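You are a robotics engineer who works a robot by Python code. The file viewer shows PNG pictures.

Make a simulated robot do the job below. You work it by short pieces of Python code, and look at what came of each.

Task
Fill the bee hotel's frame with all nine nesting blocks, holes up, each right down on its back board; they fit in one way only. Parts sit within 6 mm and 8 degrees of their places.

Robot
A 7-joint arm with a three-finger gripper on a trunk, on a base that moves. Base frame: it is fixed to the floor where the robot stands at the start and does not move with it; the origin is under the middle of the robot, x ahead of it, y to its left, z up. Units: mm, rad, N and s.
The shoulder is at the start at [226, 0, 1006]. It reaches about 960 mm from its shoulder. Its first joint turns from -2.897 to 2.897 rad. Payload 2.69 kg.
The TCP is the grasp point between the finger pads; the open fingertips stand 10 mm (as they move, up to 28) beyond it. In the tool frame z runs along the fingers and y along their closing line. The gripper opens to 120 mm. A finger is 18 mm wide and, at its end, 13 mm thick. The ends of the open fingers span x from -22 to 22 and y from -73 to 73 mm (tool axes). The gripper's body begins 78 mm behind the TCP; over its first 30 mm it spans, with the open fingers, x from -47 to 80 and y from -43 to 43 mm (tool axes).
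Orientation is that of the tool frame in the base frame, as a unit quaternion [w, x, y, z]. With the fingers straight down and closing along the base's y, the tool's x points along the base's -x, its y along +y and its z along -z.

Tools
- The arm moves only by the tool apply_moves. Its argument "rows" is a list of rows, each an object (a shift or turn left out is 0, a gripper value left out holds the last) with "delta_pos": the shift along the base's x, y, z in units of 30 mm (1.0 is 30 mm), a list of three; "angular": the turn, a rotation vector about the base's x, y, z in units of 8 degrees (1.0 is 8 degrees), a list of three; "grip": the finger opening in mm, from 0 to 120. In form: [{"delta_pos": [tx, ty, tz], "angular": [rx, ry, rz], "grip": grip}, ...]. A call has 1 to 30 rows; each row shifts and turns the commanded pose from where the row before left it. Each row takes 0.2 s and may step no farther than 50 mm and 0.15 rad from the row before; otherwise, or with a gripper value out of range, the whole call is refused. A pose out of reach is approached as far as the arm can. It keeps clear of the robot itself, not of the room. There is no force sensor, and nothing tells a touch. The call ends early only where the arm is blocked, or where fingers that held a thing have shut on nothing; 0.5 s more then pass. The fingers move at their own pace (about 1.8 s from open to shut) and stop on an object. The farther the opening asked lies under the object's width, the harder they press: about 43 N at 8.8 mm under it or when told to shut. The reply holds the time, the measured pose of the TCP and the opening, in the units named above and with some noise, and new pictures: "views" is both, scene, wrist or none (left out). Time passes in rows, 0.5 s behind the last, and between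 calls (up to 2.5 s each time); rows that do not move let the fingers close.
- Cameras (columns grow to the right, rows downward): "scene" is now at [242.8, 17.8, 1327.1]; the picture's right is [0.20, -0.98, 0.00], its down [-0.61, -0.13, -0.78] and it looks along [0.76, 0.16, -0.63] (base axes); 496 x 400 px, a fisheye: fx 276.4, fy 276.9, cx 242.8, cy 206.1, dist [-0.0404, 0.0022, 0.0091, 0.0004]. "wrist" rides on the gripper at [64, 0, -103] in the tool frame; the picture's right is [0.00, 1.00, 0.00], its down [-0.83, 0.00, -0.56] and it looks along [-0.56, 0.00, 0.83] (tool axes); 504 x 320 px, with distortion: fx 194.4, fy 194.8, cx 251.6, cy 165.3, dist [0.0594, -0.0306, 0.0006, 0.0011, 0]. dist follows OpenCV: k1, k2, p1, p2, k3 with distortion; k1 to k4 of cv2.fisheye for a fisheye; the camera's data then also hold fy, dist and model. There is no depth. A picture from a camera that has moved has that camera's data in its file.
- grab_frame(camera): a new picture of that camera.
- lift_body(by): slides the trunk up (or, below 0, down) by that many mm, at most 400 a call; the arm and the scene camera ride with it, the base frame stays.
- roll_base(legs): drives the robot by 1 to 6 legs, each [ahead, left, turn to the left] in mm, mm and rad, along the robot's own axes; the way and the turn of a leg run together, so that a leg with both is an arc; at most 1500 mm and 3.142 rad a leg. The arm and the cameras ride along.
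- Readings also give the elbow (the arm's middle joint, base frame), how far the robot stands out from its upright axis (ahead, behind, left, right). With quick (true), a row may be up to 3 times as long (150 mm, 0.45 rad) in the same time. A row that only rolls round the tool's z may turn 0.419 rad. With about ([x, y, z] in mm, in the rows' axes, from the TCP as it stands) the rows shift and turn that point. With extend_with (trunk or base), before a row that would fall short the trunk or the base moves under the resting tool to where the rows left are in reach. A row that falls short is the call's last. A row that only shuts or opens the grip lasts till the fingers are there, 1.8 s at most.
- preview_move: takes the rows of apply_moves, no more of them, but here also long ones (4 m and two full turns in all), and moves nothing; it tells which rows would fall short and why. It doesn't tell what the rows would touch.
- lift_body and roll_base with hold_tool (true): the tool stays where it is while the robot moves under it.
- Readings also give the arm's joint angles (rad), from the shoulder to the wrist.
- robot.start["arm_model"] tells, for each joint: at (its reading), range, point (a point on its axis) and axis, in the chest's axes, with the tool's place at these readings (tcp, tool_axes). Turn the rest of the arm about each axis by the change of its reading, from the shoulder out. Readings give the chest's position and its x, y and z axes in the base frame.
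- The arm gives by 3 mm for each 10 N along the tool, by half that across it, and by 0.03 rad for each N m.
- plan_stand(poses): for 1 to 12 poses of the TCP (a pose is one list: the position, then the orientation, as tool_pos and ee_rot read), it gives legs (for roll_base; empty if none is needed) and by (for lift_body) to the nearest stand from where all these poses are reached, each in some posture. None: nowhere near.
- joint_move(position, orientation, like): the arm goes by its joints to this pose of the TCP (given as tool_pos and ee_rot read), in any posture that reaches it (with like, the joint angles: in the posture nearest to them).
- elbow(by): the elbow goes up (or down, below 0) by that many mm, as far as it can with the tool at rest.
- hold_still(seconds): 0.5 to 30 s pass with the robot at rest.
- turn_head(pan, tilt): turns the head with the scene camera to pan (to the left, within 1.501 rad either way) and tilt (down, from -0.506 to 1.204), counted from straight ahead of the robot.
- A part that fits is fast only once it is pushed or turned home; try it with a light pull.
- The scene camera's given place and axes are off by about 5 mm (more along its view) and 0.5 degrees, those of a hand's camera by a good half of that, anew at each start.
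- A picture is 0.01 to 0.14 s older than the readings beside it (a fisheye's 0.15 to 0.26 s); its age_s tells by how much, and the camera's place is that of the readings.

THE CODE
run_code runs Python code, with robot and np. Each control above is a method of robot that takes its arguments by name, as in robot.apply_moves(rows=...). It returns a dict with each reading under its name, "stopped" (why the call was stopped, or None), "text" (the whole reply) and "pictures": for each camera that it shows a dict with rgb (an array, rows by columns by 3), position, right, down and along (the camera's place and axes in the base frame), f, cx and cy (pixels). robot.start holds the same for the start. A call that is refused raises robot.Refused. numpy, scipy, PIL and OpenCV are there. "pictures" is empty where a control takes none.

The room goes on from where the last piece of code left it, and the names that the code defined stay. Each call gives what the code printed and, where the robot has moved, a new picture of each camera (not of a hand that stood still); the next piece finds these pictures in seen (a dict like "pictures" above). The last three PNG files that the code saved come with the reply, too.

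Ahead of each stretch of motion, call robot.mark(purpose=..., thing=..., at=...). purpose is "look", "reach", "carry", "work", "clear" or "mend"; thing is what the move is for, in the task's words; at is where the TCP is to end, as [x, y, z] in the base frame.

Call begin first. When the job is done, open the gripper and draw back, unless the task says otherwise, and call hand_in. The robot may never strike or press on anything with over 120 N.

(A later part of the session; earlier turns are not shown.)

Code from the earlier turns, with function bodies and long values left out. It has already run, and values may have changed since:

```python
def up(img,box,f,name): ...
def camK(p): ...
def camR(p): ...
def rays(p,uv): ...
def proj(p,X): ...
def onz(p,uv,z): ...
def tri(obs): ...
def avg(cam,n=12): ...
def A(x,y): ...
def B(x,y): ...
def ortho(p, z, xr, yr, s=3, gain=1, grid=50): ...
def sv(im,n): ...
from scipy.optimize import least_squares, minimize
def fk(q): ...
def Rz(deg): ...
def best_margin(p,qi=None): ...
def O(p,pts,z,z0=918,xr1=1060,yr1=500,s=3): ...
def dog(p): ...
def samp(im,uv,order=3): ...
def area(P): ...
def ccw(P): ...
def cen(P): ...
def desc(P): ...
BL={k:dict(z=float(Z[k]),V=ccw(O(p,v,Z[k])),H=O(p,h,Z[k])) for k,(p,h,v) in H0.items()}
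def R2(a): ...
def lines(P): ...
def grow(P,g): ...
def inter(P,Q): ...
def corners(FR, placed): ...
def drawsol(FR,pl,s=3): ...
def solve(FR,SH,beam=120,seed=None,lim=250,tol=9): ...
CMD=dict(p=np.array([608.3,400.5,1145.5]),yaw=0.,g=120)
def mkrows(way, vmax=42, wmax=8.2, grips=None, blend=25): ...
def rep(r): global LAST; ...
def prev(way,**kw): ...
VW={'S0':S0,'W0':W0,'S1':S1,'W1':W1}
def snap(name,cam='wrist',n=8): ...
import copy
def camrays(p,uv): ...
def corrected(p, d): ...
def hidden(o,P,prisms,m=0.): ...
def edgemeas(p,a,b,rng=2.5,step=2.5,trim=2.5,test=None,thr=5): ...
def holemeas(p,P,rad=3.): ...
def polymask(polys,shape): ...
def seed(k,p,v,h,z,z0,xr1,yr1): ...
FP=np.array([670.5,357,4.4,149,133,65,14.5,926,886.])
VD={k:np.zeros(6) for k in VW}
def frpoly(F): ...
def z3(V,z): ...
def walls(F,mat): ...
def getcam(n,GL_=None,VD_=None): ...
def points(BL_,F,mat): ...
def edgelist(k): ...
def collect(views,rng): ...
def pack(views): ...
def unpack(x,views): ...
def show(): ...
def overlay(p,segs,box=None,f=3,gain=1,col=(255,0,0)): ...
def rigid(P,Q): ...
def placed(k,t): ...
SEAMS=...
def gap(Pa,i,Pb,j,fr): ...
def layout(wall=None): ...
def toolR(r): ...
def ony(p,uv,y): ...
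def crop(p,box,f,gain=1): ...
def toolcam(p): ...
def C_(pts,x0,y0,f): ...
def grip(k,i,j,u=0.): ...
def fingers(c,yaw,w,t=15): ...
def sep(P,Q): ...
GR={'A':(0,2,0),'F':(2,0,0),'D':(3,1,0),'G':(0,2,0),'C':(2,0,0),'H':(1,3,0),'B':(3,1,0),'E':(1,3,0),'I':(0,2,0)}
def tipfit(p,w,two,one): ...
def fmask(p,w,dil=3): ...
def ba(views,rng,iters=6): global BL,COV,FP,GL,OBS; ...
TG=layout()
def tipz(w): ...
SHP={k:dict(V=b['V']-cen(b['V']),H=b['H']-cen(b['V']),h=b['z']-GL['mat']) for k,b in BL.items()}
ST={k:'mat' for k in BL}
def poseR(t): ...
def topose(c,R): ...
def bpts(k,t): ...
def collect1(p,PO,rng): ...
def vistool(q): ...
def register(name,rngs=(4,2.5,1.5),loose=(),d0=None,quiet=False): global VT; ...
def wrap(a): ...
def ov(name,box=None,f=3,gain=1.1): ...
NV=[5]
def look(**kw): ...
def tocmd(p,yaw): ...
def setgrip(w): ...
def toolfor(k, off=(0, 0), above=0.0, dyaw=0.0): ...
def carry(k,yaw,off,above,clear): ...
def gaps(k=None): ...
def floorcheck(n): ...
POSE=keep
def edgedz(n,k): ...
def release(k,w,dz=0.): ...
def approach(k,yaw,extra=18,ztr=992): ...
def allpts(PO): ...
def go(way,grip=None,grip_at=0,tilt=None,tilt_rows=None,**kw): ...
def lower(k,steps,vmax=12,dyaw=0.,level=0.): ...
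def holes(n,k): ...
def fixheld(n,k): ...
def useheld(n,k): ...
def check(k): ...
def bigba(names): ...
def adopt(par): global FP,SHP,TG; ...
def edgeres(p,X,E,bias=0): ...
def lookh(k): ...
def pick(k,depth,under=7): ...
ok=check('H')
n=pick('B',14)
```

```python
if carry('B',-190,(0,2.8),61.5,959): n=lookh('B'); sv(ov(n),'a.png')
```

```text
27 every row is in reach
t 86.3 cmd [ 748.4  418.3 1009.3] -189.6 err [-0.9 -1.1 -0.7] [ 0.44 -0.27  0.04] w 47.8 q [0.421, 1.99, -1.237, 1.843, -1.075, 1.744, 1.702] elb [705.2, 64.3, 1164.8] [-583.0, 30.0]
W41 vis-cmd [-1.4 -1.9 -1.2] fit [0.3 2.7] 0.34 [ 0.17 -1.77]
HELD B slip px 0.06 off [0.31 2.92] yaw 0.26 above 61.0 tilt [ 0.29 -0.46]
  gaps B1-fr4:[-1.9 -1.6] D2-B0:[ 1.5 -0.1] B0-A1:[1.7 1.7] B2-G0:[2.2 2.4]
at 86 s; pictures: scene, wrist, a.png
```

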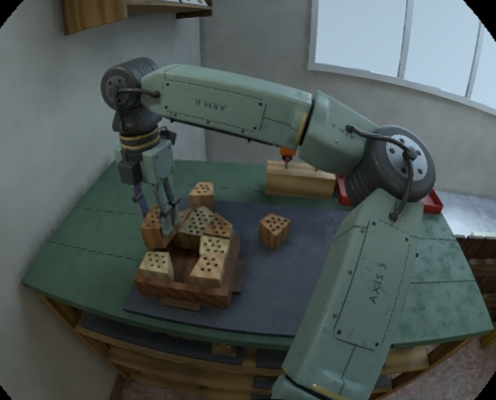

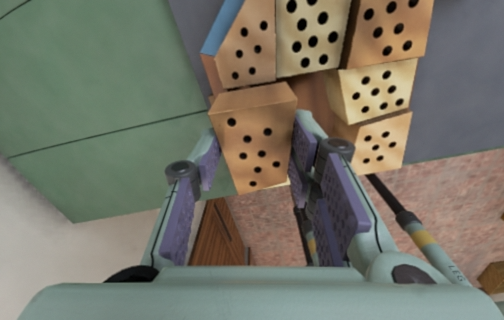

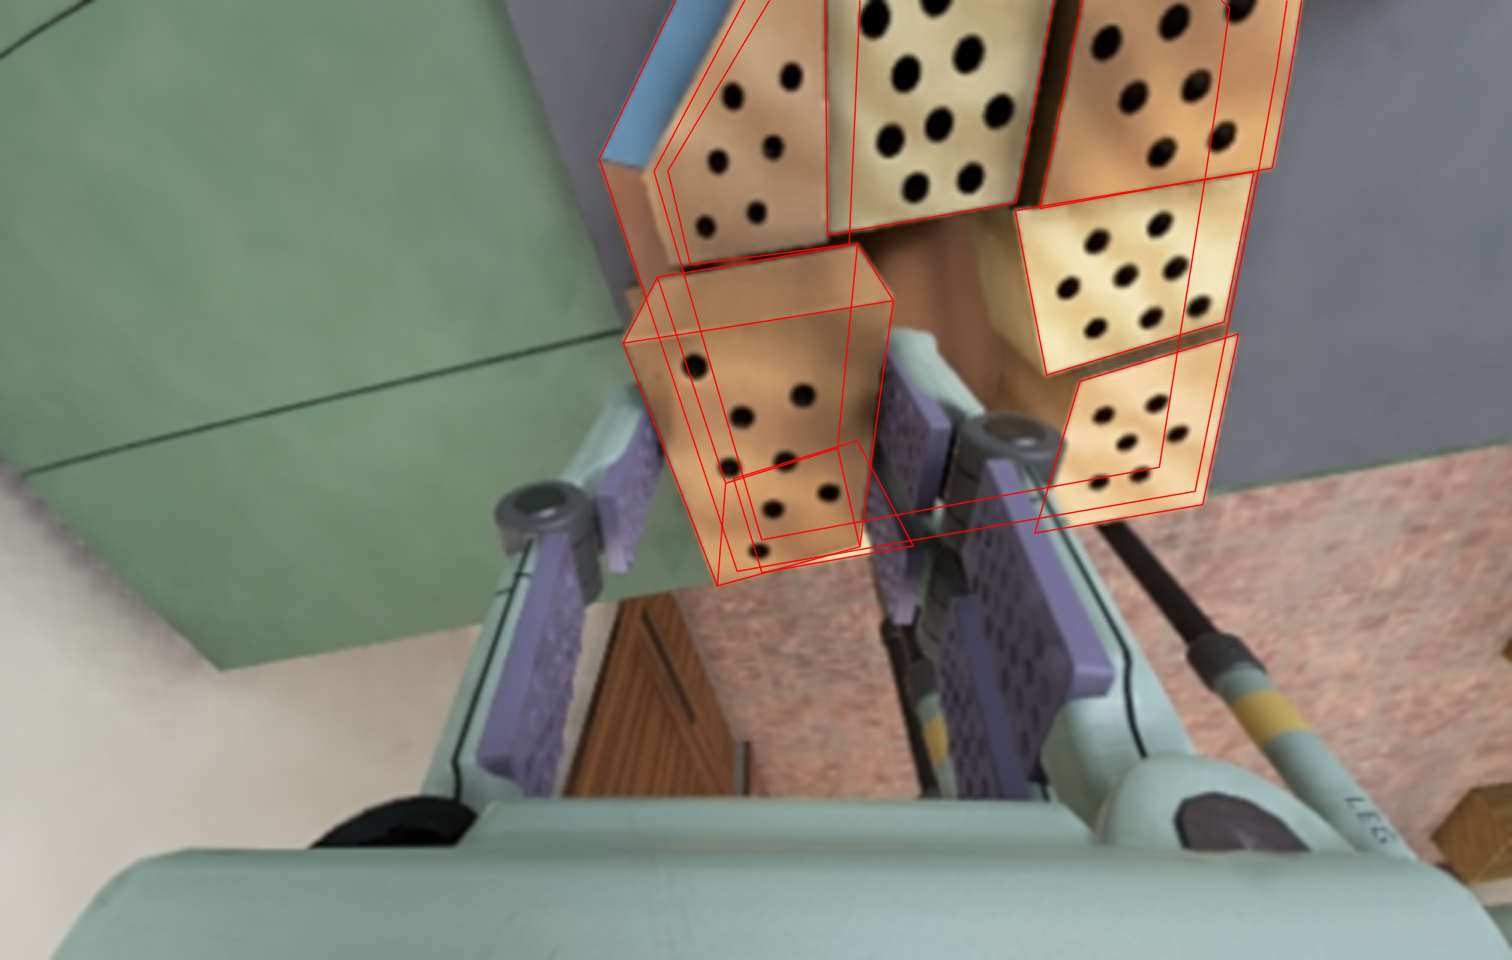

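```python
GOOD={'A':(1.24,.47,-.35),'D':(.87,.4,-.14),'F':(.39,-.59,.18),'G':(-.32,.54,0),'C':(.76,-.72,-.4),'H':(-.35,-.7,-.2)}
def resetin():
    for k,(a,b,c) in GOOD.items(): POSE[k]=np.r_[TG[k][:2]+[a,b],FP[8]+SHP[k]['h'],0,0,TG[k][2]+c]
def freefit(n,k):
    q=VW[n]['reg']; _,E,Hh=[o for o in VW[n]['obs'] if o[0]==k][0]
    f=lambda x:(lambda X:np.r_[edgeres(q,X,E,.1)*E[:,2]/.2,(proj(q,X[Hh[:,0].astype(int)])-Hh[:,1:]).ravel()*7])(bpts(k,x))
    return least_squares(f,VW[n]['POSE'][k],loss='cauchy').x
print(freefit('W39','B').round(2),freefit('W40','B').round(2),freefit('W41','B').round(2))
resetin(); register('W41',rngs=(2.5,1.5,1.5),d0=VD['W41'].copy()); useheld('W41','B'); gaps()
VW['W41']['POSE']=copy.deepcopy(POSE); edgedz('W41','B'); sv(ov('W41',(170,0,440,210),5),'a.png')
```

```text
[693.25  19.75 921.44  -1.6   -0.04  -0.17] [691.3   20.13 922.33  -0.31   0.62  -0.32] [746.45 416.03 996.65   0.15  -1.78 170.45]
W41 cam [1.18 1.31 0.85 0.06 0.09 0.06] sd [0.27 0.29 0.21 0.09 0.07 0.08] A:61/0.63 B:89/0.50 C:69/0.36 D:49/0.42 F:76/1.04 H:56/0.38 fr:37/0.24
  tcp [ 747.   416.3 1008.2] vis-cmd [-1.4  -1.99 -1.09] tilt [ 0.24 -0.43] dyaw 0.17
   A in off target [1.15 0.53] yaw -0.28 above floor -0.08 tilt [ 0.02 -0.01] sd [0.1  0.13 0.1  0.05 0.05 0.13]
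  in hand [-0.53  0.54 11.4 ] change [ 0.03  0.21 -0.38] [-0.08  1.22 -0.05]
   B held off target [0.31 2.6 ] yaw 0.3 above floor 61.49 tilt [ 0.04 -1.67] sd [0.16 0.16 0.23 0.24 0.17 0.12]
   C in off target [ 0.67 -0.38] yaw -0.47 above floor 0.09 tilt [-0.02  0.01] sd [0.16 0.14 0.1  0.05 0.05 0.14]
   D in off target [0.8  0.27] yaw -0.36 above floor 0.01 tilt [-0. -0.] sd [0.08 0.09 0.1  0.05 0.05 0.14]
   F in off target [ 0.48 -0.57] yaw 0.07 above floor 0.02 tilt [ 0. -0.] sd [0.16 0.14 0.09 0.05 0.05 0.13]
   G in off target [-0.32  0.54] yaw 0.0 above floor 0.0 tilt [0. 0.] sd [0.5  0.5  0.1  0.05 0.05 0.7 ]
   H in off target [-0.21 -0.75] yaw -0.01 above floor -0.03 tilt [0.01 0.01] sd [0.18 0.2  0.1  0.05 0.05 0.15]
HELD B slip px 0.06 off [0.31 2.82] yaw 0.25 above 61.12 tilt [ 0.32 -0.48]
  gaps B1-fr4:[-1.9 -1.5] D2-B0:[1.3 1.2] B0-A1:[1.7 1.8] B2-G0:[2.6 2.9]
  gaps G2-fr0:[0.9 0.9] H2-fr0:[1. 1.] H3-fr1:[0.5 0.5] C2-fr1:[1.  0.8] F0-fr1:[0.7 0.7] F1-fr2:[0.6 0.7] A3-fr2:[0.6 0.5] A4-fr3:[0.3 0. ] D0-fr3:[0.8 0.3] D1-fr4:[1.1 0.9] B1-fr4:[-1.9 -1.5] G1-fr4:[0.7 0.6] D3-A0:[0.9 0.6] F2-A2:[2.3 2.5] D2-B0:[1.3 1.2] B0-A1:[1.7 1.8] F3-C3:[0.6 1.3] C3-A1:[1.2 1.2] B2-G0:[2.6 2.9] H0-C1:[1.9 2.1]
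W41 B 0 1 33 px -0.56 dz 1.12
W41 B 1 2 19 px -0.39 dz -0.95
W41 B 2 3 9 px -0.35 dz -0.42
W41 B 4 5 2 px 0.98 dz -3.54
at 86 s; pictures: a.png
```

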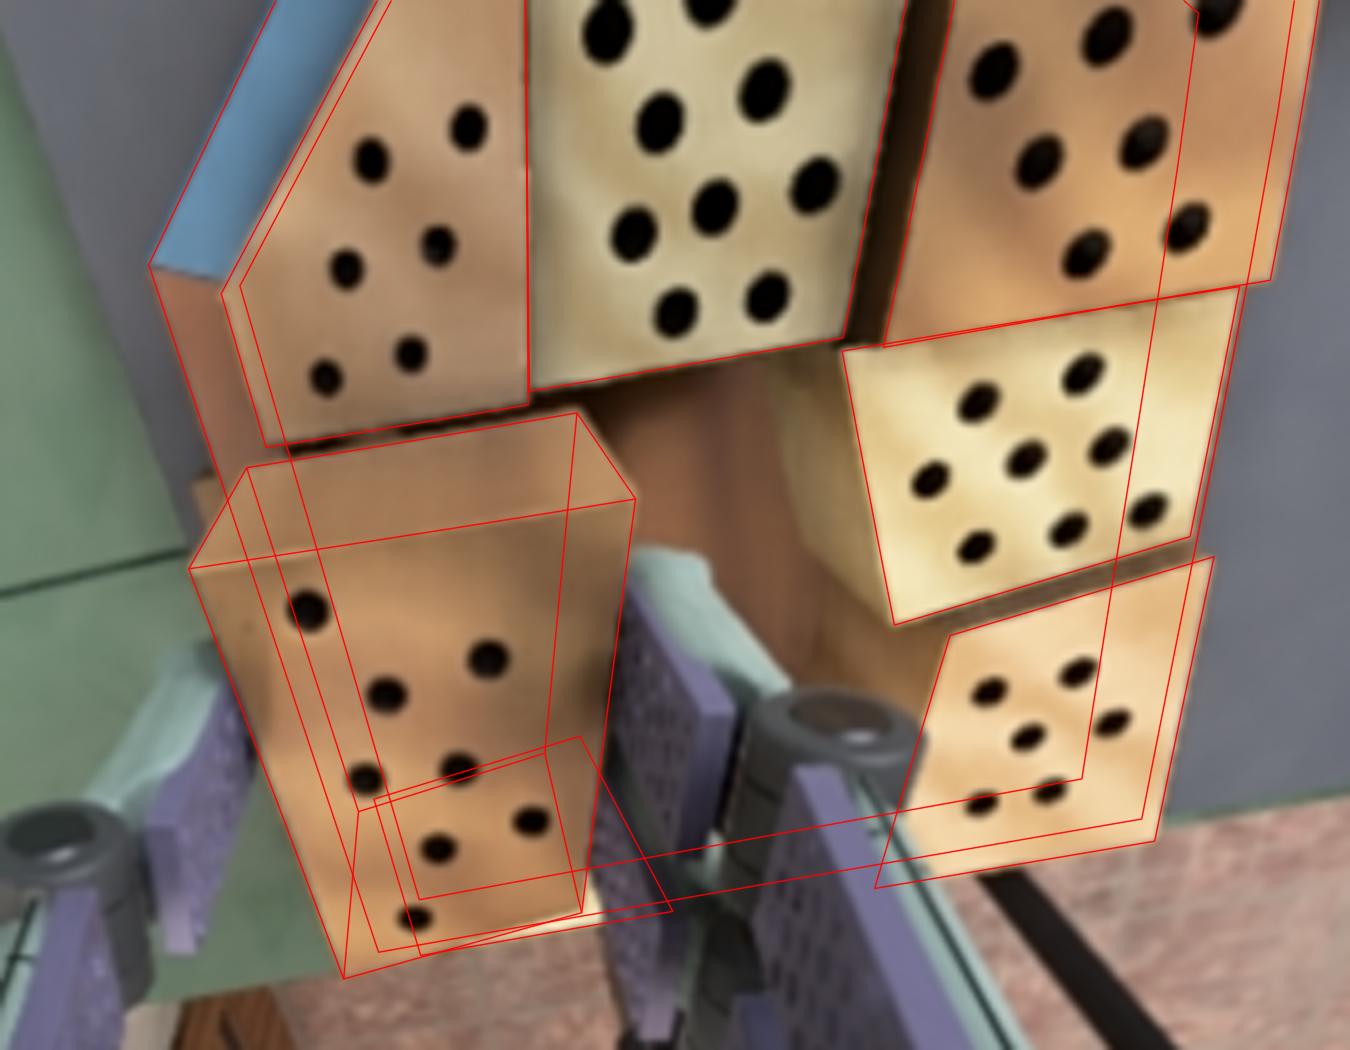

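```python
def look(**kw):
    NV[0]+=1; n='W%d'%NV[0]; p=snap(n); p['mask']=fmask(p,LAST['gripper_width'],2)
    keep={k:POSE[k].copy() for k in POSE if ST[k]=='in'}
    register(n,rngs=(4,2.5),loose=kw.get('loose',()),quiet=True,d0=np.array([.5,.8,.7,0,0,0])); POSE.update(keep)
    register(n,rngs=(2,1.5),d0=VD[n].copy(),**kw)
    for k,P in keep.items():
        if np.linalg.norm(POSE[k][:2]-P[:2])>.7 or abs(POSE[k][5]-P[5])>.9: print('  changed?',k,(POSE[k]-P).round(2))
    return n
lower('B',[((0,1.8),57),((0,0),42),((0,-.2),26),((.1,.7),5),((.1,.7),-.4)],vmax=11,level=.7); n=lookh('B')
```

```text
t 88.1 cmd [748.1 416.2 947.7] -189.8 err [-0.4 -0.3  0.8] [-0.21  0.25 -0.06] w 47.8 q [0.431, 1.929, -1.333, 1.932, -1.147, 1.656, 1.733] elb [715.2, 61.0, 1140.5] [-583.0, 30.0]
  changed? F [-0.48 -0.79 -0.05  0.02 -0.01  0.1 ]
W42 vis-cmd [-0.9 -1.6  0.2] fit [1.21 0.6 ] -0.1 [-0.92  0.06]
HELD B slip px 0.15 off [0.42 0.92] yaw -0.24 above 0.92 tilt [-0.31  0.06]
  gaps B1-fr4:[0.8 0.6] D2-B0:[1.5 1.7] B0-A1:[2.3 2.3] B2-G0:[2.  2.1]
at 88 s; pictures: scene, wrist
```

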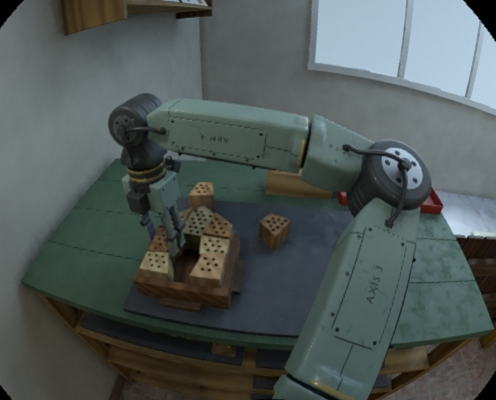

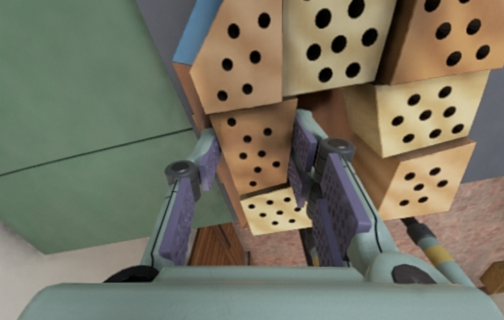

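```python
release('B',57); resetin(); ok=check('B')
GR['E']=(1,3,1.7)
if ok and approach('E',-206): n=look(quiet=True); print(VT[0]-CMD['p']); sv(ov(n),'a.png')
```

```text
t 88.9 cmd [748.1 416.2 947.7] -189.8 err [-0.2  0.1  0.6] [-0.1   0.12 -0.06] w 57.1 q [0.431, 1.929, -1.337, 1.934, -1.152, 1.653, 1.733] elb [715.2, 61.0, 1140.5] [-583.0, 30.0]
  changed? F [-0.35 -0.89 -0.    0.03 -0.02  0.06]
B free: off [0.21 0.75] yaw -0.19 above 0.5 tilt [-0.5  -0.85]
  gaps B1-fr4:[0.7 0.5] D2-B0:[1.5 1.8] B0-A1:[2.5 2.5] B2-G0:[1.5 1.9]
9 every row is in reach
t 91.3 cmd [864.  209.8 965.8] -206.2 err [-0.6 -1.   0.6] [-0.17  0.28 -0.08] w 69.3 q [0.845, 1.852, -1.288, 1.77, -1.229, 1.785, 1.456] elb [648.5, -65.1, 1112.8] [-583.0, 30.0]
  changed? F [ 0.45  0.75  0.01 -0.03 -0.   -0.33]
[-0.17008973 -1.926825    0.0516674 ]
at 91 s; pictures: scene, wrist, a.png
```

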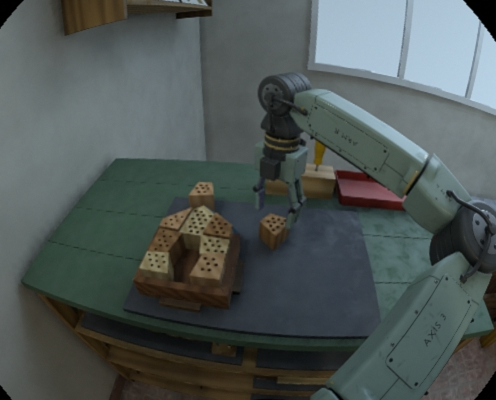

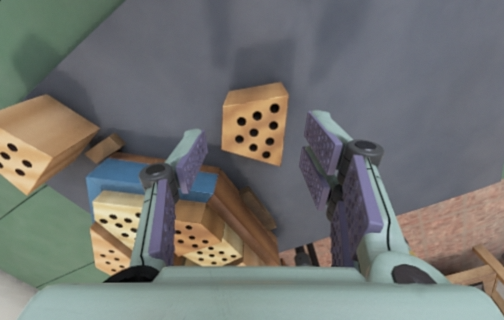

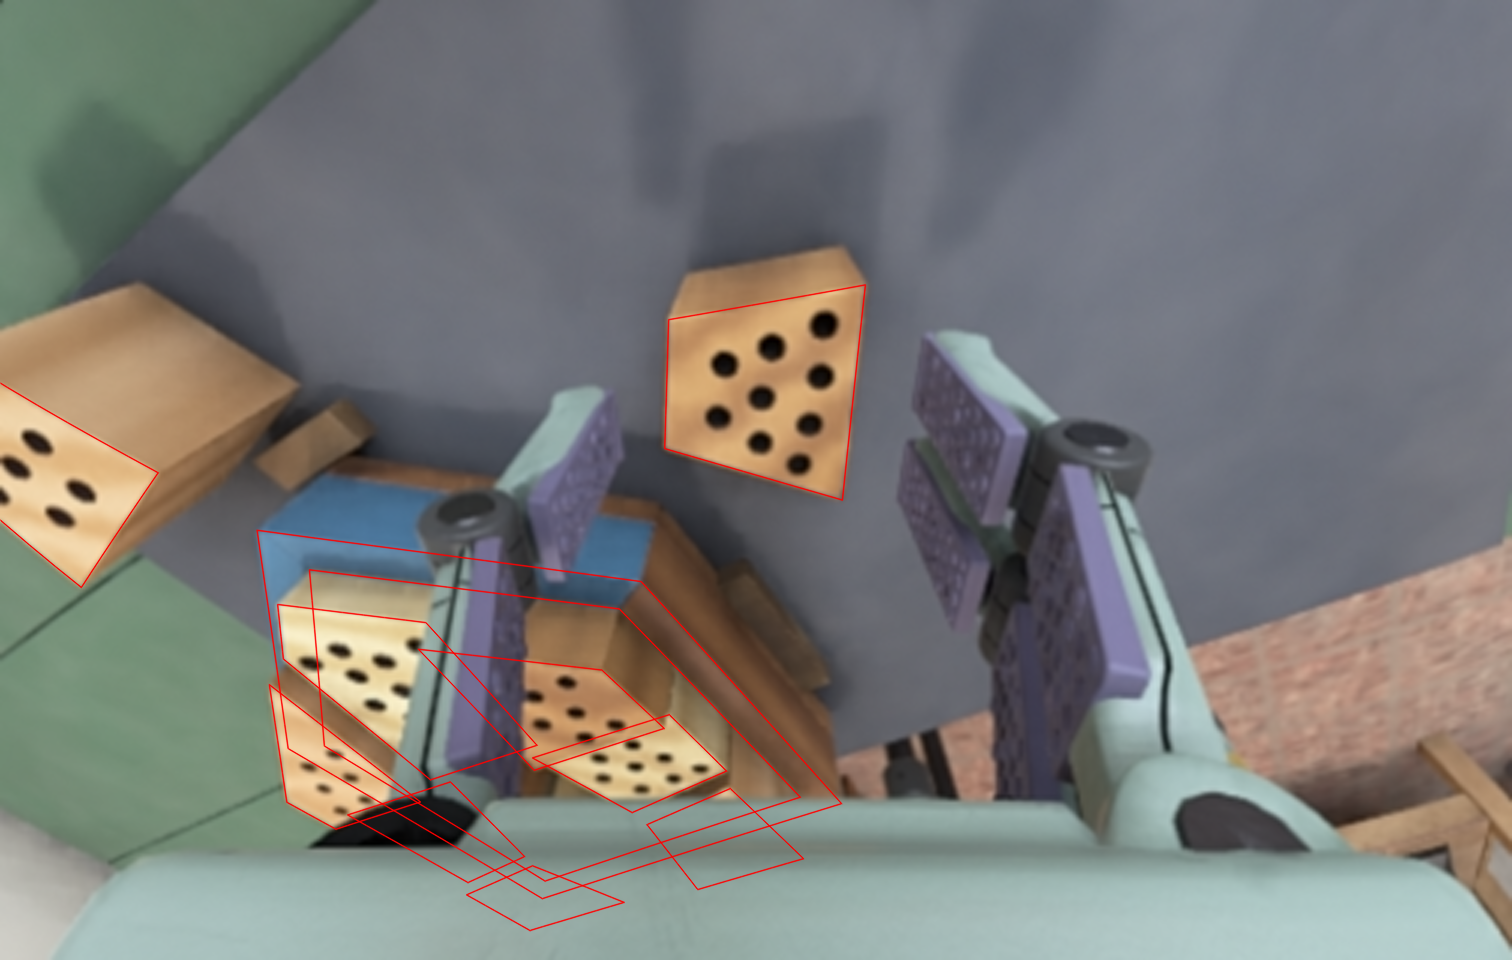

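```python
GOOD['B']=(.35,.8,-.2)
n=pick('E',12.5); print(VD[n].round(2),VT[0]-CMD['p']); sv(ov(n,(150,30,360,230),5),'a.png')
```

```text
t 92.5 cmd [864.2 211.7 933.6] -206.2 err [-0.6 -1.7 -0.4] [-0.28  0.3   0.23] w 69.3 q [0.85, 1.813, -1.335, 1.813, -1.271, 1.74, 1.468] elb [650.8, -71.4, 1102.4] [-583.0, 30.0]
t 93.5 cmd [864.2 211.7 933.6] -206.2 err [-0.6 -1.8 -0.3] [-0.05 -0.22  0.23] w 52.1 q [0.855, 1.813, -1.332, 1.82, -1.276, 1.733, 1.471] elb [649.5, -70.0, 1101.6] [-583.0, 30.0]
width 51.9 free fit [ 1.24  0.78  0.71 -0.32  0.02  0.97]
depth 12.7
HELD E slip px 0.0 off [ 163.72 -146.61] yaw -125.92 above -13.55 tilt [-0.   -0.01]
  gaps E3-fr0:[112.3 112.3] G3-E2:[-377.3 -377.3] H1-E0:[153.4 184.8] C1-E1:[122.1 122.1]
[-1.6  1.8 13.7]
[ 0.21 -0.07 -0.28  0.06  0.24 -0.  ] [ 0.38615101 -1.81550337  0.28716244]
at 94 s; pictures: scene, wrist, a.png
```

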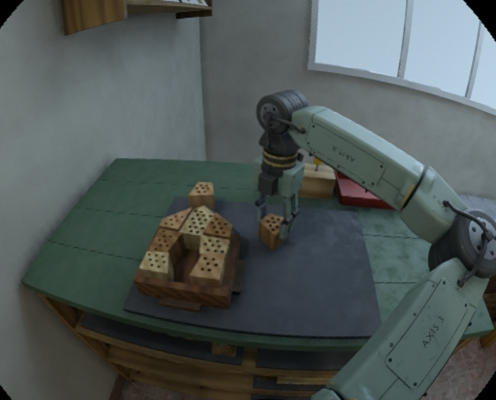

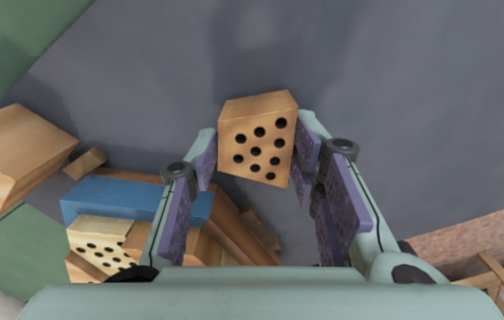

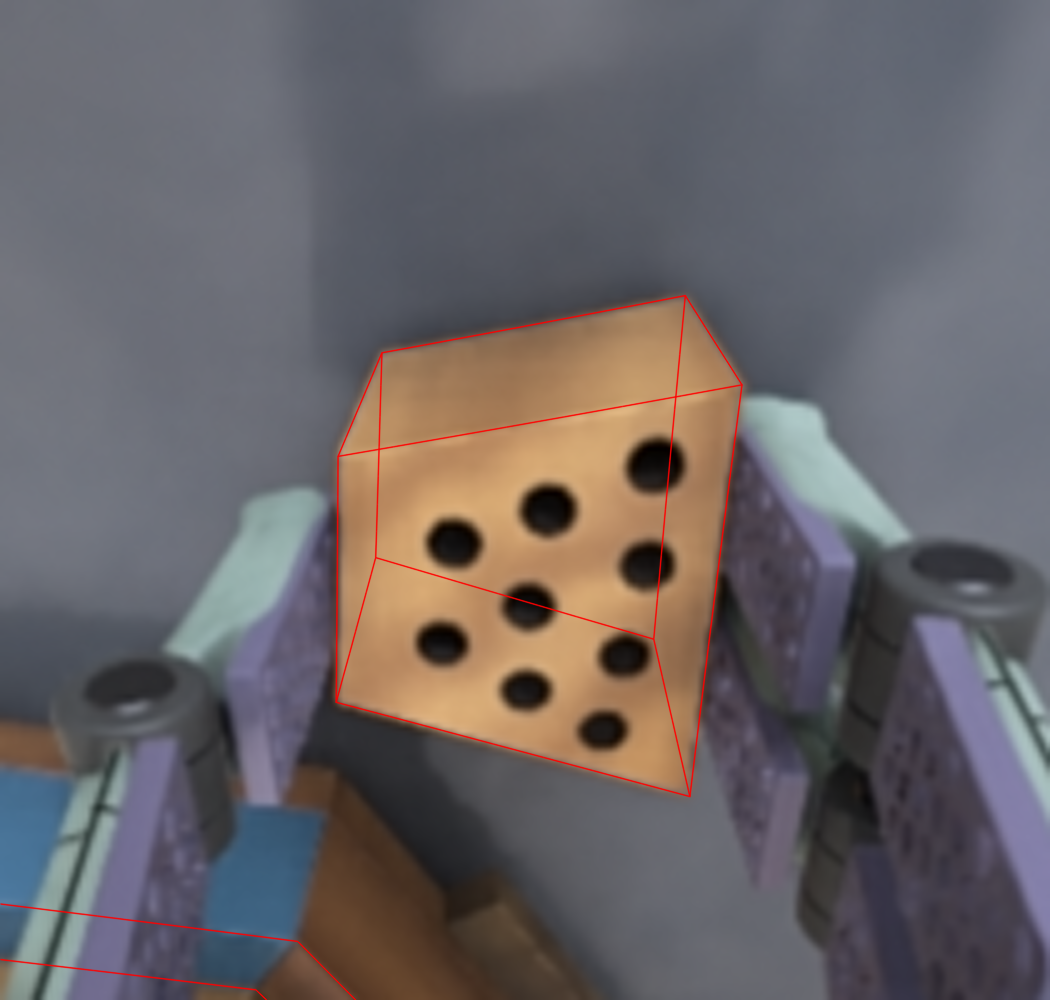

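```python
resetin()
if carry('E',-79,(.3,0),63.5,959):
    n=lookh('E'); VW[n]['POSE']=copy.deepcopy(POSE); sv(ov(n,(130,20,420,240),5),'a.png')
    p_,y_=toolfor('E'); X=allpts(POSE)
    for w_ in (52,61): print({k:round(min(sep(f,X[k][:len(SHP[k]['V']),:2]) for f in fingers(p_[:2],y_,w_)),1) for k in 'ABCGH'})
```

```text
19 every row is in reach
t 97.8 cmd [ 696.5  358.5 1010.7] -80.3 err [-1.8  0.3 -1.1] [ 0.07  0.09 -0.11] w 52.1 q [0.579, 1.911, -1.07, 2.07, -1.016, 1.81, -0.094] elb [691.0, 13.9, 1142.2] [-583.0, 30.0]
W46 vis-cmd [-1.3 -1.2 -0.7] fit [-1.5   0.41] -0.26 [ 0.09 -0.32]
HELD E slip px 0.08 off [-1.48  0.49] yaw -0.56 above 62.52 tilt [-0.41  0.29]
  gaps E3-fr0:[-0.2 -0.6] G3-E2:[0.8 1. ] H1-E0:[1.4 2.3] C1-E1:[3.8 3.8]
{'A': np.float64(36.4), 'B': np.float64(7.2), 'C': np.float64(6.9), 'G': np.float64(7.8), 'H': np.float64(10.6)}
{'A': np.float64(32.0), 'B': np.float64(5.7), 'C': np.float64(6.5), 'G': np.float64(8.5), 'H': np.float64(10.6)}
at 98 s; pictures: scene, wrist, a.png
```

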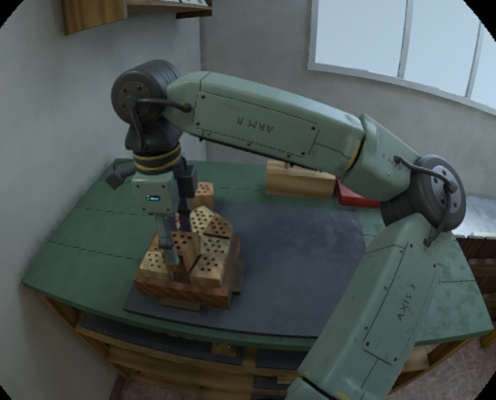

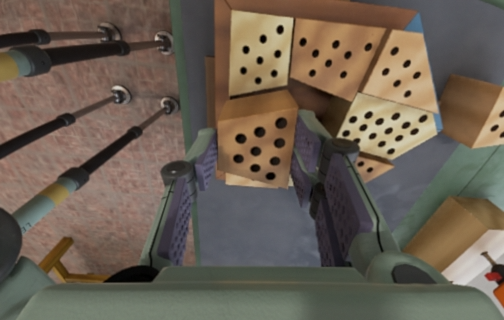

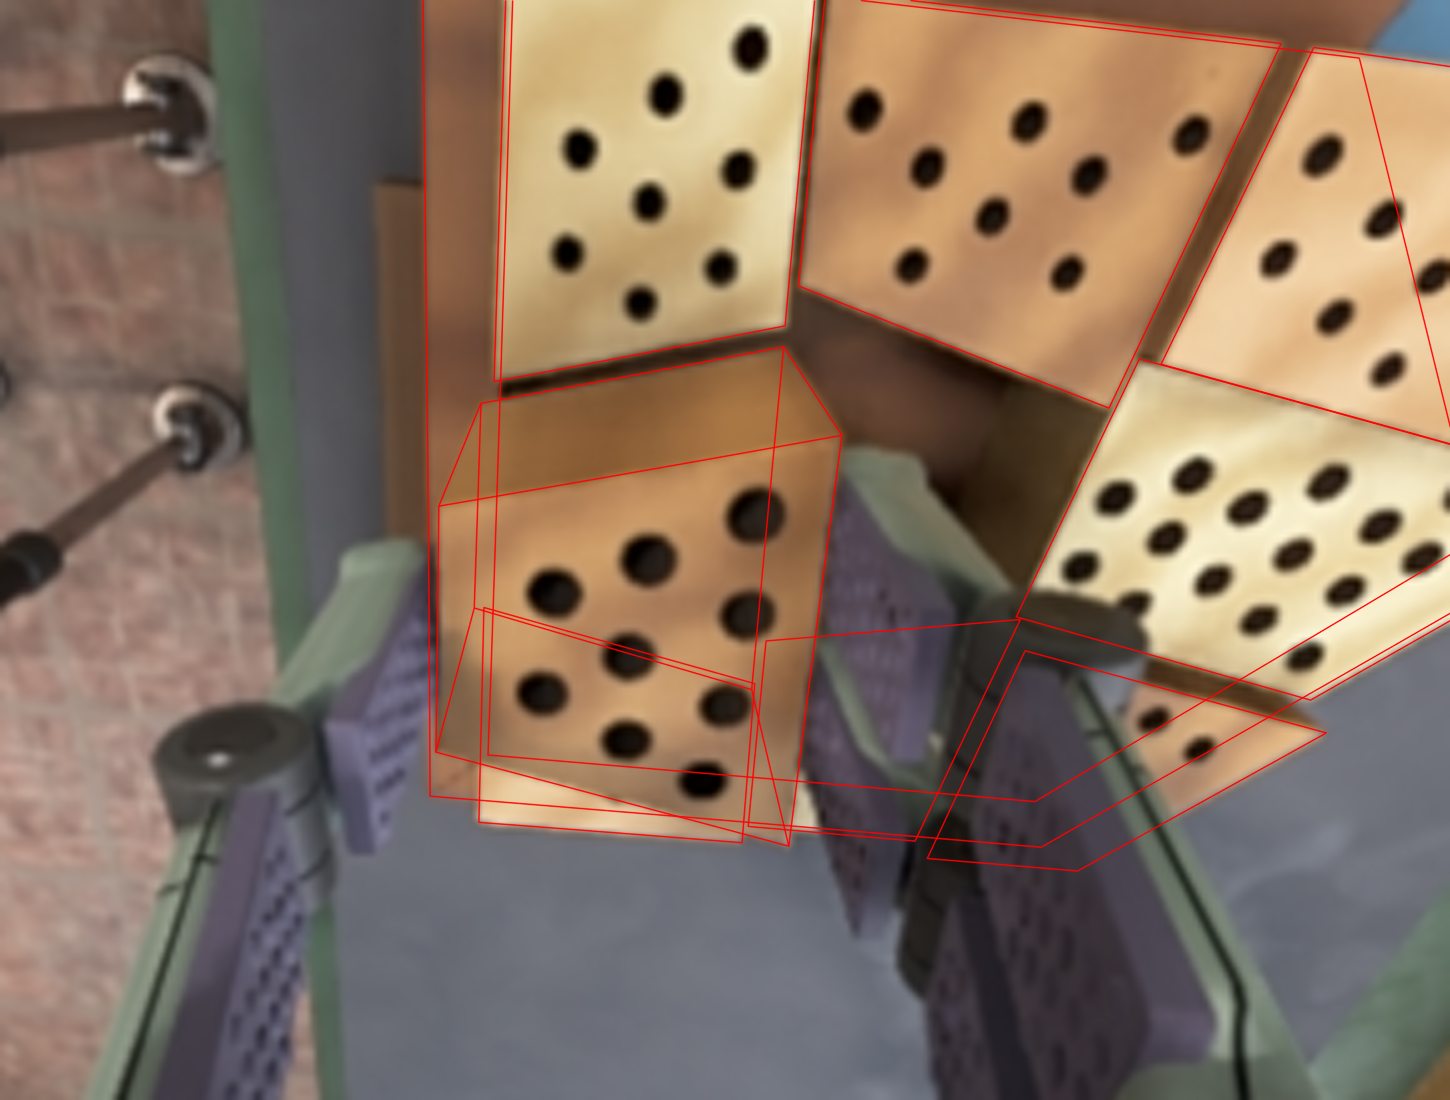

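```python
lower('E',[((0,-.2),58),((.3,-.2),26),((-.6,-.2),5),((-.6,-.2),-.4)],vmax=11,dyaw=-.15,level=.3); resetin(); n=lookh('E')
```

```text
t 99.6 cmd [697.6 358.  947.7] -79.9 err [ 0.4 -1.5  0.3] [0.07 0.09 0.14] w 52.1 q [0.592, 1.834, -1.183, 2.169, -1.129, 1.726, -0.087] elb [700.8, 3.6, 1112.6] [-583.0, 30.0]
W47 vis-cmd [ 0.5 -0.9 -0.3] fit [1.28 0.45] 0.38 [ 0.39 -0.32]
HELD E slip px 0.1 off [1.35 0.35] yaw 0.05 above -0.02 tilt [-0.46  0.3 ]
  gaps E3-fr0:[2.4 2.4] G3-E2:[2.2 1.9] H1-E0:[2.2 2.5] C1-E1:[0.6 0.6]
at 100 s; pictures: scene, wrist
```

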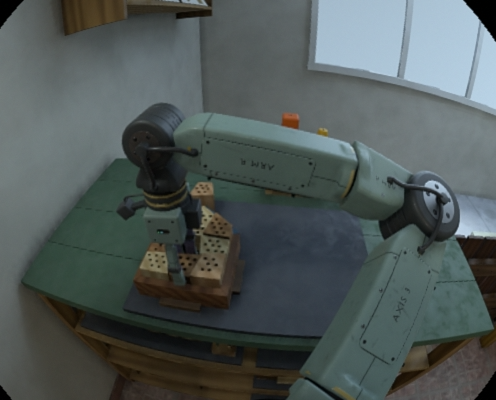

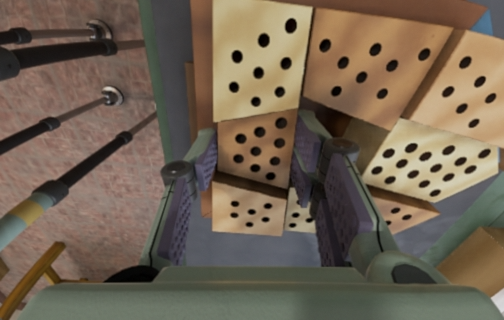

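```python
lower('E',[((-.9,-.1),0)],dyaw=-.1); resetin(); n=lookh('E')
```

```text
t 100.1 cmd [695.6 357.9 947.8] -80.1 err [ 1.6 -0.4 -0.6] [0.16 0.01 0.2 ] w 52.1 q [0.595, 1.834, -1.18, 2.175, -1.129, 1.724, -0.082] elb [696.0, 1.9, 1115.6] [-583.0, 30.0]
W48 vis-cmd [ 1.  -1.1 -0.3] fit [-0.2   0.15] 0.29 [ 0.69 -0.4 ]
HELD E slip px 0.1 off [-0.12  0.04] yaw -0.02 above 0.02 tilt [-0.26  0.23]
  gaps E3-fr0:[1. 1.] G3-E2:[1.9 1.5] H1-E0:[1.8 2.1] C1-E1:[2.  1.9]
at 100 s; pictures: scene, wrist
```

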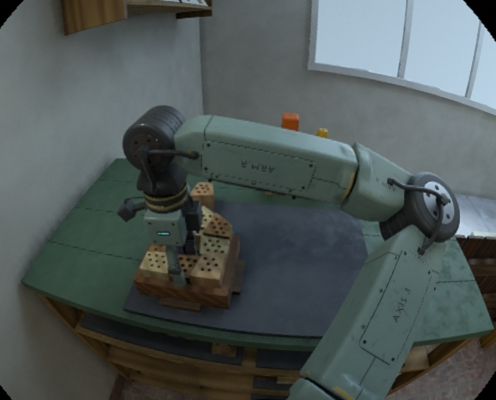

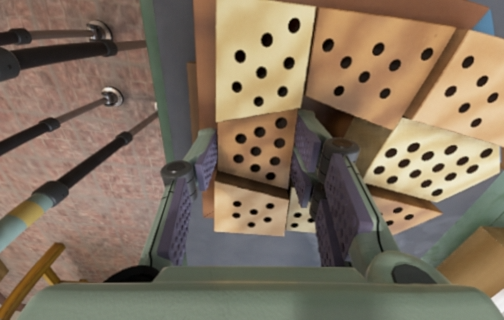

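```python
release('E',60); resetin(); ok=check('E')
GOOD['E']=(*(POSE['E'][:2]-TG['E'][:2]),wrap(POSE['E'][5]-TG['E'][2])); resetin(); X=allpts(POSE)
for u in (-6,-4,-2,0,2):
    g=grip('I',2,0,u); c=TG['I'][:2]+R2(np.radians(TG['I'][2]))@(g['c']-cen(BL['I']['V']))
    print(u,g['two'],g['one'],g['touch'],g['w'].round(1),{k:float(round(min(sep(f,X[k][:len(SHP[k]['V']),:2]) for w_ in (g['w'],g['w']+9) for f in fingers(c,g['yaw']+TG['I'][2],w_)),1)) for k in 'BCDFGH'})
P={k:X[k][:len(SHP[k]['V']),:2] for k in POSE}; P['I']=placed('I',TG['I']+[.5,0,0])
print([(a,b,gap(P[a],i,P[b],j,False).round(1)) for a,i,b,j in SEAMS if 'I' in(a,b)])
```

```text
t 100.7 cmd [695.6 357.9 947.8] -80.1 err [-1.1 -1.5 -1.1] [ 0.09 -0.07  0.2 ] w 60.1 q [0.597, 1.833, -1.18, 2.18, -1.129, 1.723, -0.08] elb [700.2, 1.4, 1113.1] [-583.0, 30.0]
E free: off [-0.39 -0.23] yaw 0.28 above 0.07 tilt [ 0.36 -0.39]
  gaps E3-fr0:[0.8 1. ] G3-E2:[2.  1.4] H1-E0:[2.  2.2] C1-E1:[2.1 2. ]
-6 [-11.9  24.5] [-25.7  34.6] 9 54.8 {'B': 4.7, 'C': -0.9, 'D': 12.8, 'F': -4.4, 'G': 15.6, 'H': 21.7}
-4 [-13.9  22.5] [-27.7  32.6] 9 55.2 {'B': 2.7, 'C': -0.9, 'D': 10.8, 'F': -2.4, 'G': 13.6, 'H': 23.6}
-2 [-15.9  20.5] [-29.7  30.6] 9 55.6 {'B': 0.7, 'C': -0.9, 'D': 8.8, 'F': -0.4, 'G': 11.6, 'H': 25.5}
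0 [-17.9  18.5] [-31.7  28.6] 9 56.0 {'B': 0.1, 'C': -0.9, 'D': 6.8, 'F': 1.6, 'G': 9.6, 'H': 27.5}
2 [-19.9  16.5] [-33.7  26.6] 9 56.3 {'B': 0.1, 'C': -0.1, 'D': 4.8, 'F': 3.6, 'G': 7.6, 'H': 29.4}
[('B', 'I', array([1.8, 2. ])), ('C', 'I', array([2.1, 1.9])), ('I', 'A', array([1.6, 1.8])), ('I', 'E', array([2.2, 2. ])), ('I', 'G', array([1.6, 1.6]))]
at 101 s; pictures: scene, wrist
```

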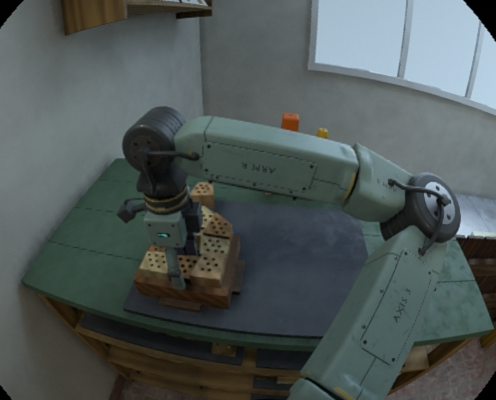

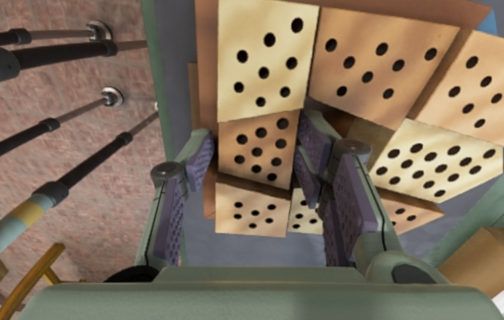

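```python
GR['I']=(2,0,2.7)
if ok and approach('I',-86): n=look(quiet=True); print(VT[0]-CMD['p']); sv(ov(n),'a.png')
```

```text
9 every row is in reach
t 103.1 cmd [934.6 396.9 977.6] -85.7 err [ 1.2 -0.1  0.1] [-0.07 -0.25  0.34] w 74.0 q [0.265, 1.862, -1.391, 1.269, -1.342, 1.822, -0.593] elb [735.9, 111.2, 1118.5] [-583.0, 30.0]
[ 1.48083848 -0.11633444 -0.05593641]
at 103 s; pictures: scene, wrist, a.png
```

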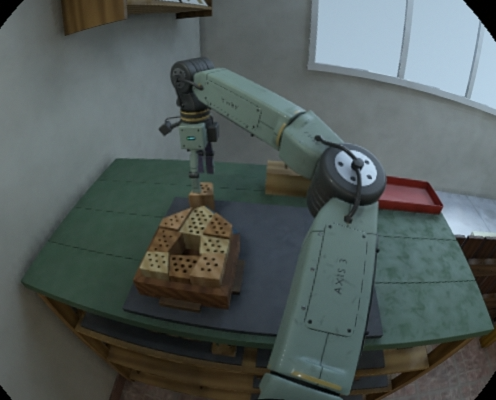

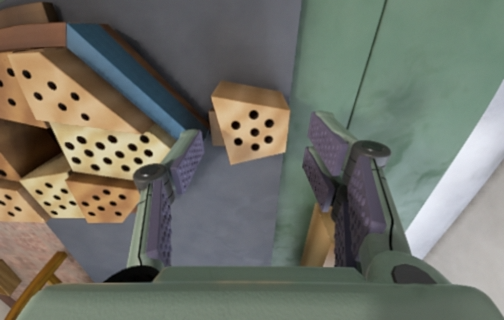

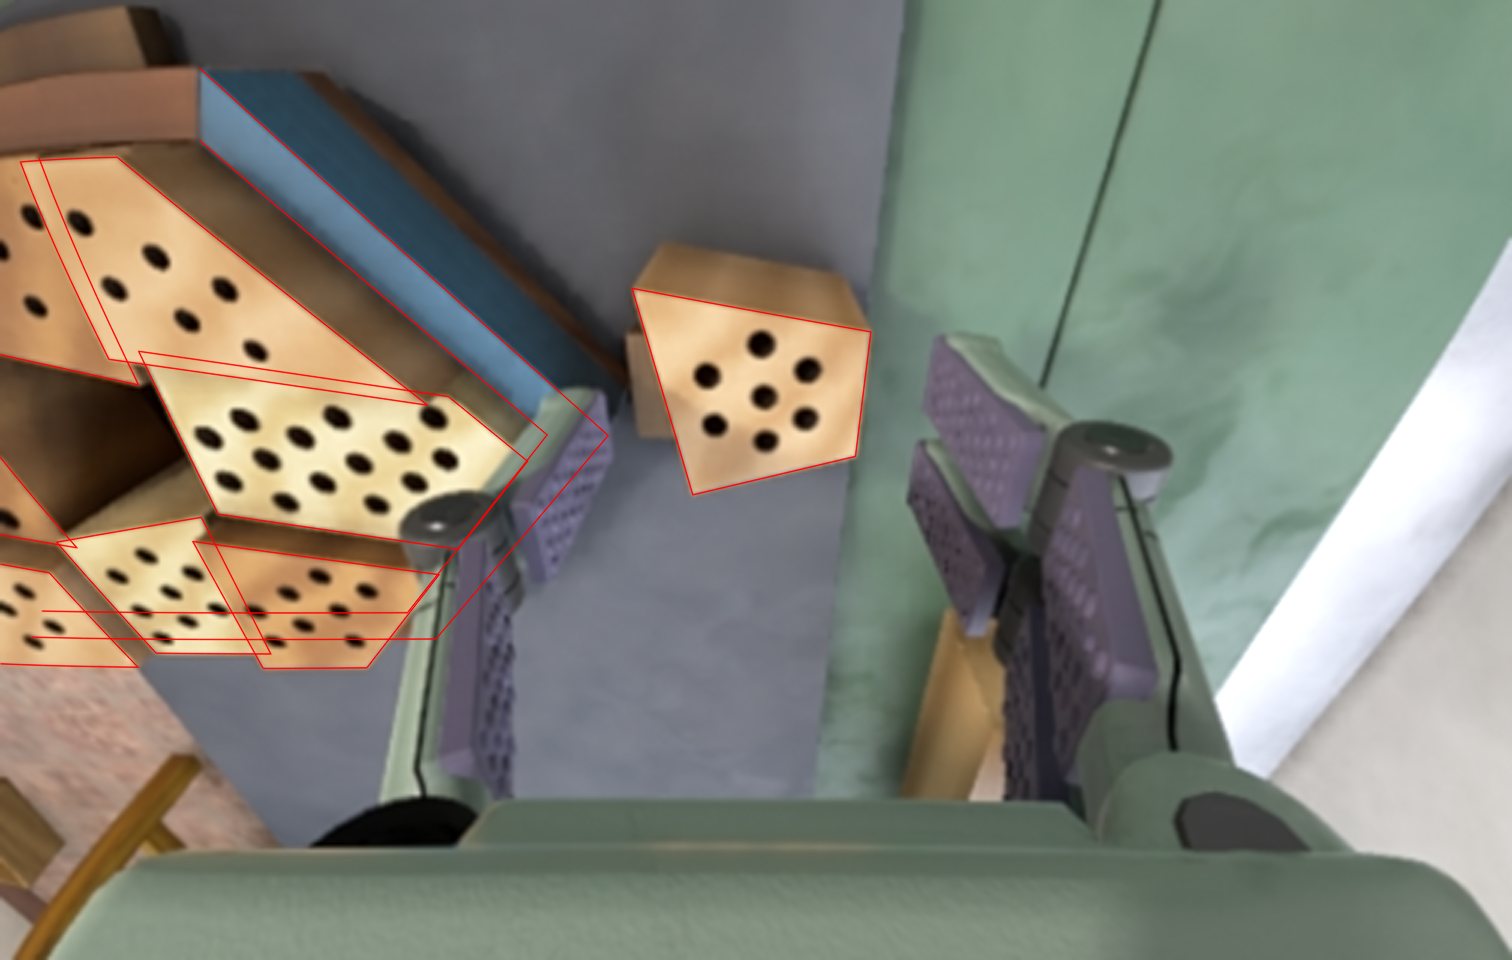

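```python
n=pick('I',7.3); print(VD[n].round(2),VT[0]-CMD['p']); sv(ov(n,(150,30,360,230),5),'a.png')
```

```text
t 104.1 cmd [933.1 397.  950.2] -86.1 err [ 1.4 -2.2  0.5] [0.15 0.33 0.28] w 74.0 q [0.284, 1.824, -1.41, 1.314, -1.354, 1.784, -0.569] elb [738.0, 104.3, 1102.5] [-583.0, 30.0]
t 105.1 cmd [933.1 397.  950.2] -86.1 err [ 1.7 -2.2  0.5] [0.23 0.25 0.28] w 56.1 q [0.284, 1.824, -1.41, 1.314, -1.356, 1.784, -0.569] elb [738.0, 104.3, 1102.5] [-583.0, 30.0]
width 56.5 free fit [-0.48 -0.3  -0.1   0.21 -0.65  0.03]
depth 7.5
HELD I slip px 0.0 off [186.77  28.28] yaw 4.48 above -14.06 tilt [ 0.06 -0.02]
  gaps B3-I3:[-56.3 -56.3] C0-I1:[-22.7 -22.7] I2-A1:[-186.  -184.9] I0-E1:[187.3 191.6] I0-G0:[187. 187.]
[-2.1 -2.2 18.4]
[ 0.91  0.55 -0.26  0.04 -0.01  0.14] [ 2.26971985 -1.01131497 -0.27680558]
at 105 s; pictures: scene, wrist, a.png
```

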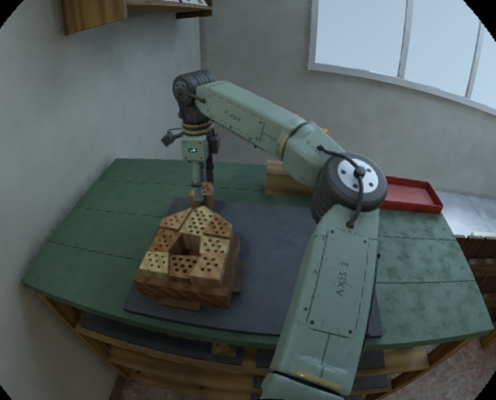

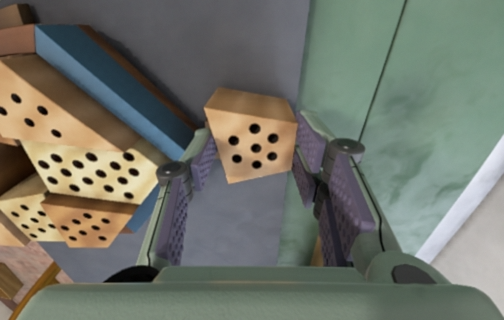

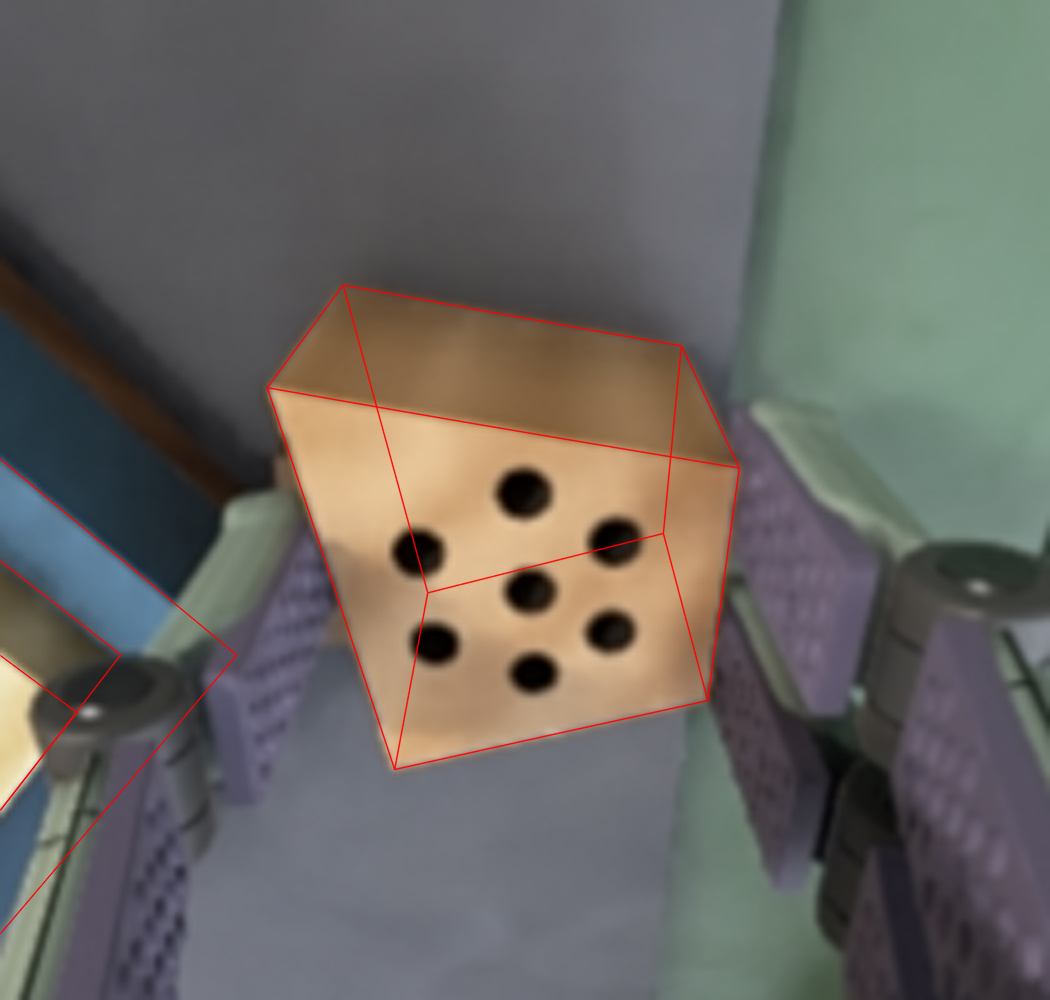

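```python
resetin()
if carry('I',-90,(2.2,0),63,960):
    n=lookh('I'); VW[n]['POSE']=copy.deepcopy(POSE); sv(ov(n,(120,10,410,240),5),'a.png')
```

```text
9 every row is in reach
t 107.3 cmd [ 748.6  368.5 1027.3] -90.6 err [-0.3 -1.2 -1.4] [0.33 0.16 0.3 ] w 56.1 q [0.536, 1.948, -1.136, 1.887, -1.059, 1.827, -0.061] elb [692.4, 28.6, 1151.9] [-583.0, 30.0]
W52 vis-cmd [-0.5 -0.4 -2. ] fit [-0.72  1.04] 0.31 [ 0.44 -0.7 ]
HELD I slip px 0.05 off [-0.52  0.63] yaw 0.09 above 61.25 tilt [ 0.26 -0.23]
  gaps B3-I3:[1.1 1. ] C0-I1:[3.2 2.9] I2-A1:[2.1 2.4] I0-E1:[1.5 1.4] I0-G0:[1. 1.]
at 107 s; pictures: scene, wrist, a.png
```

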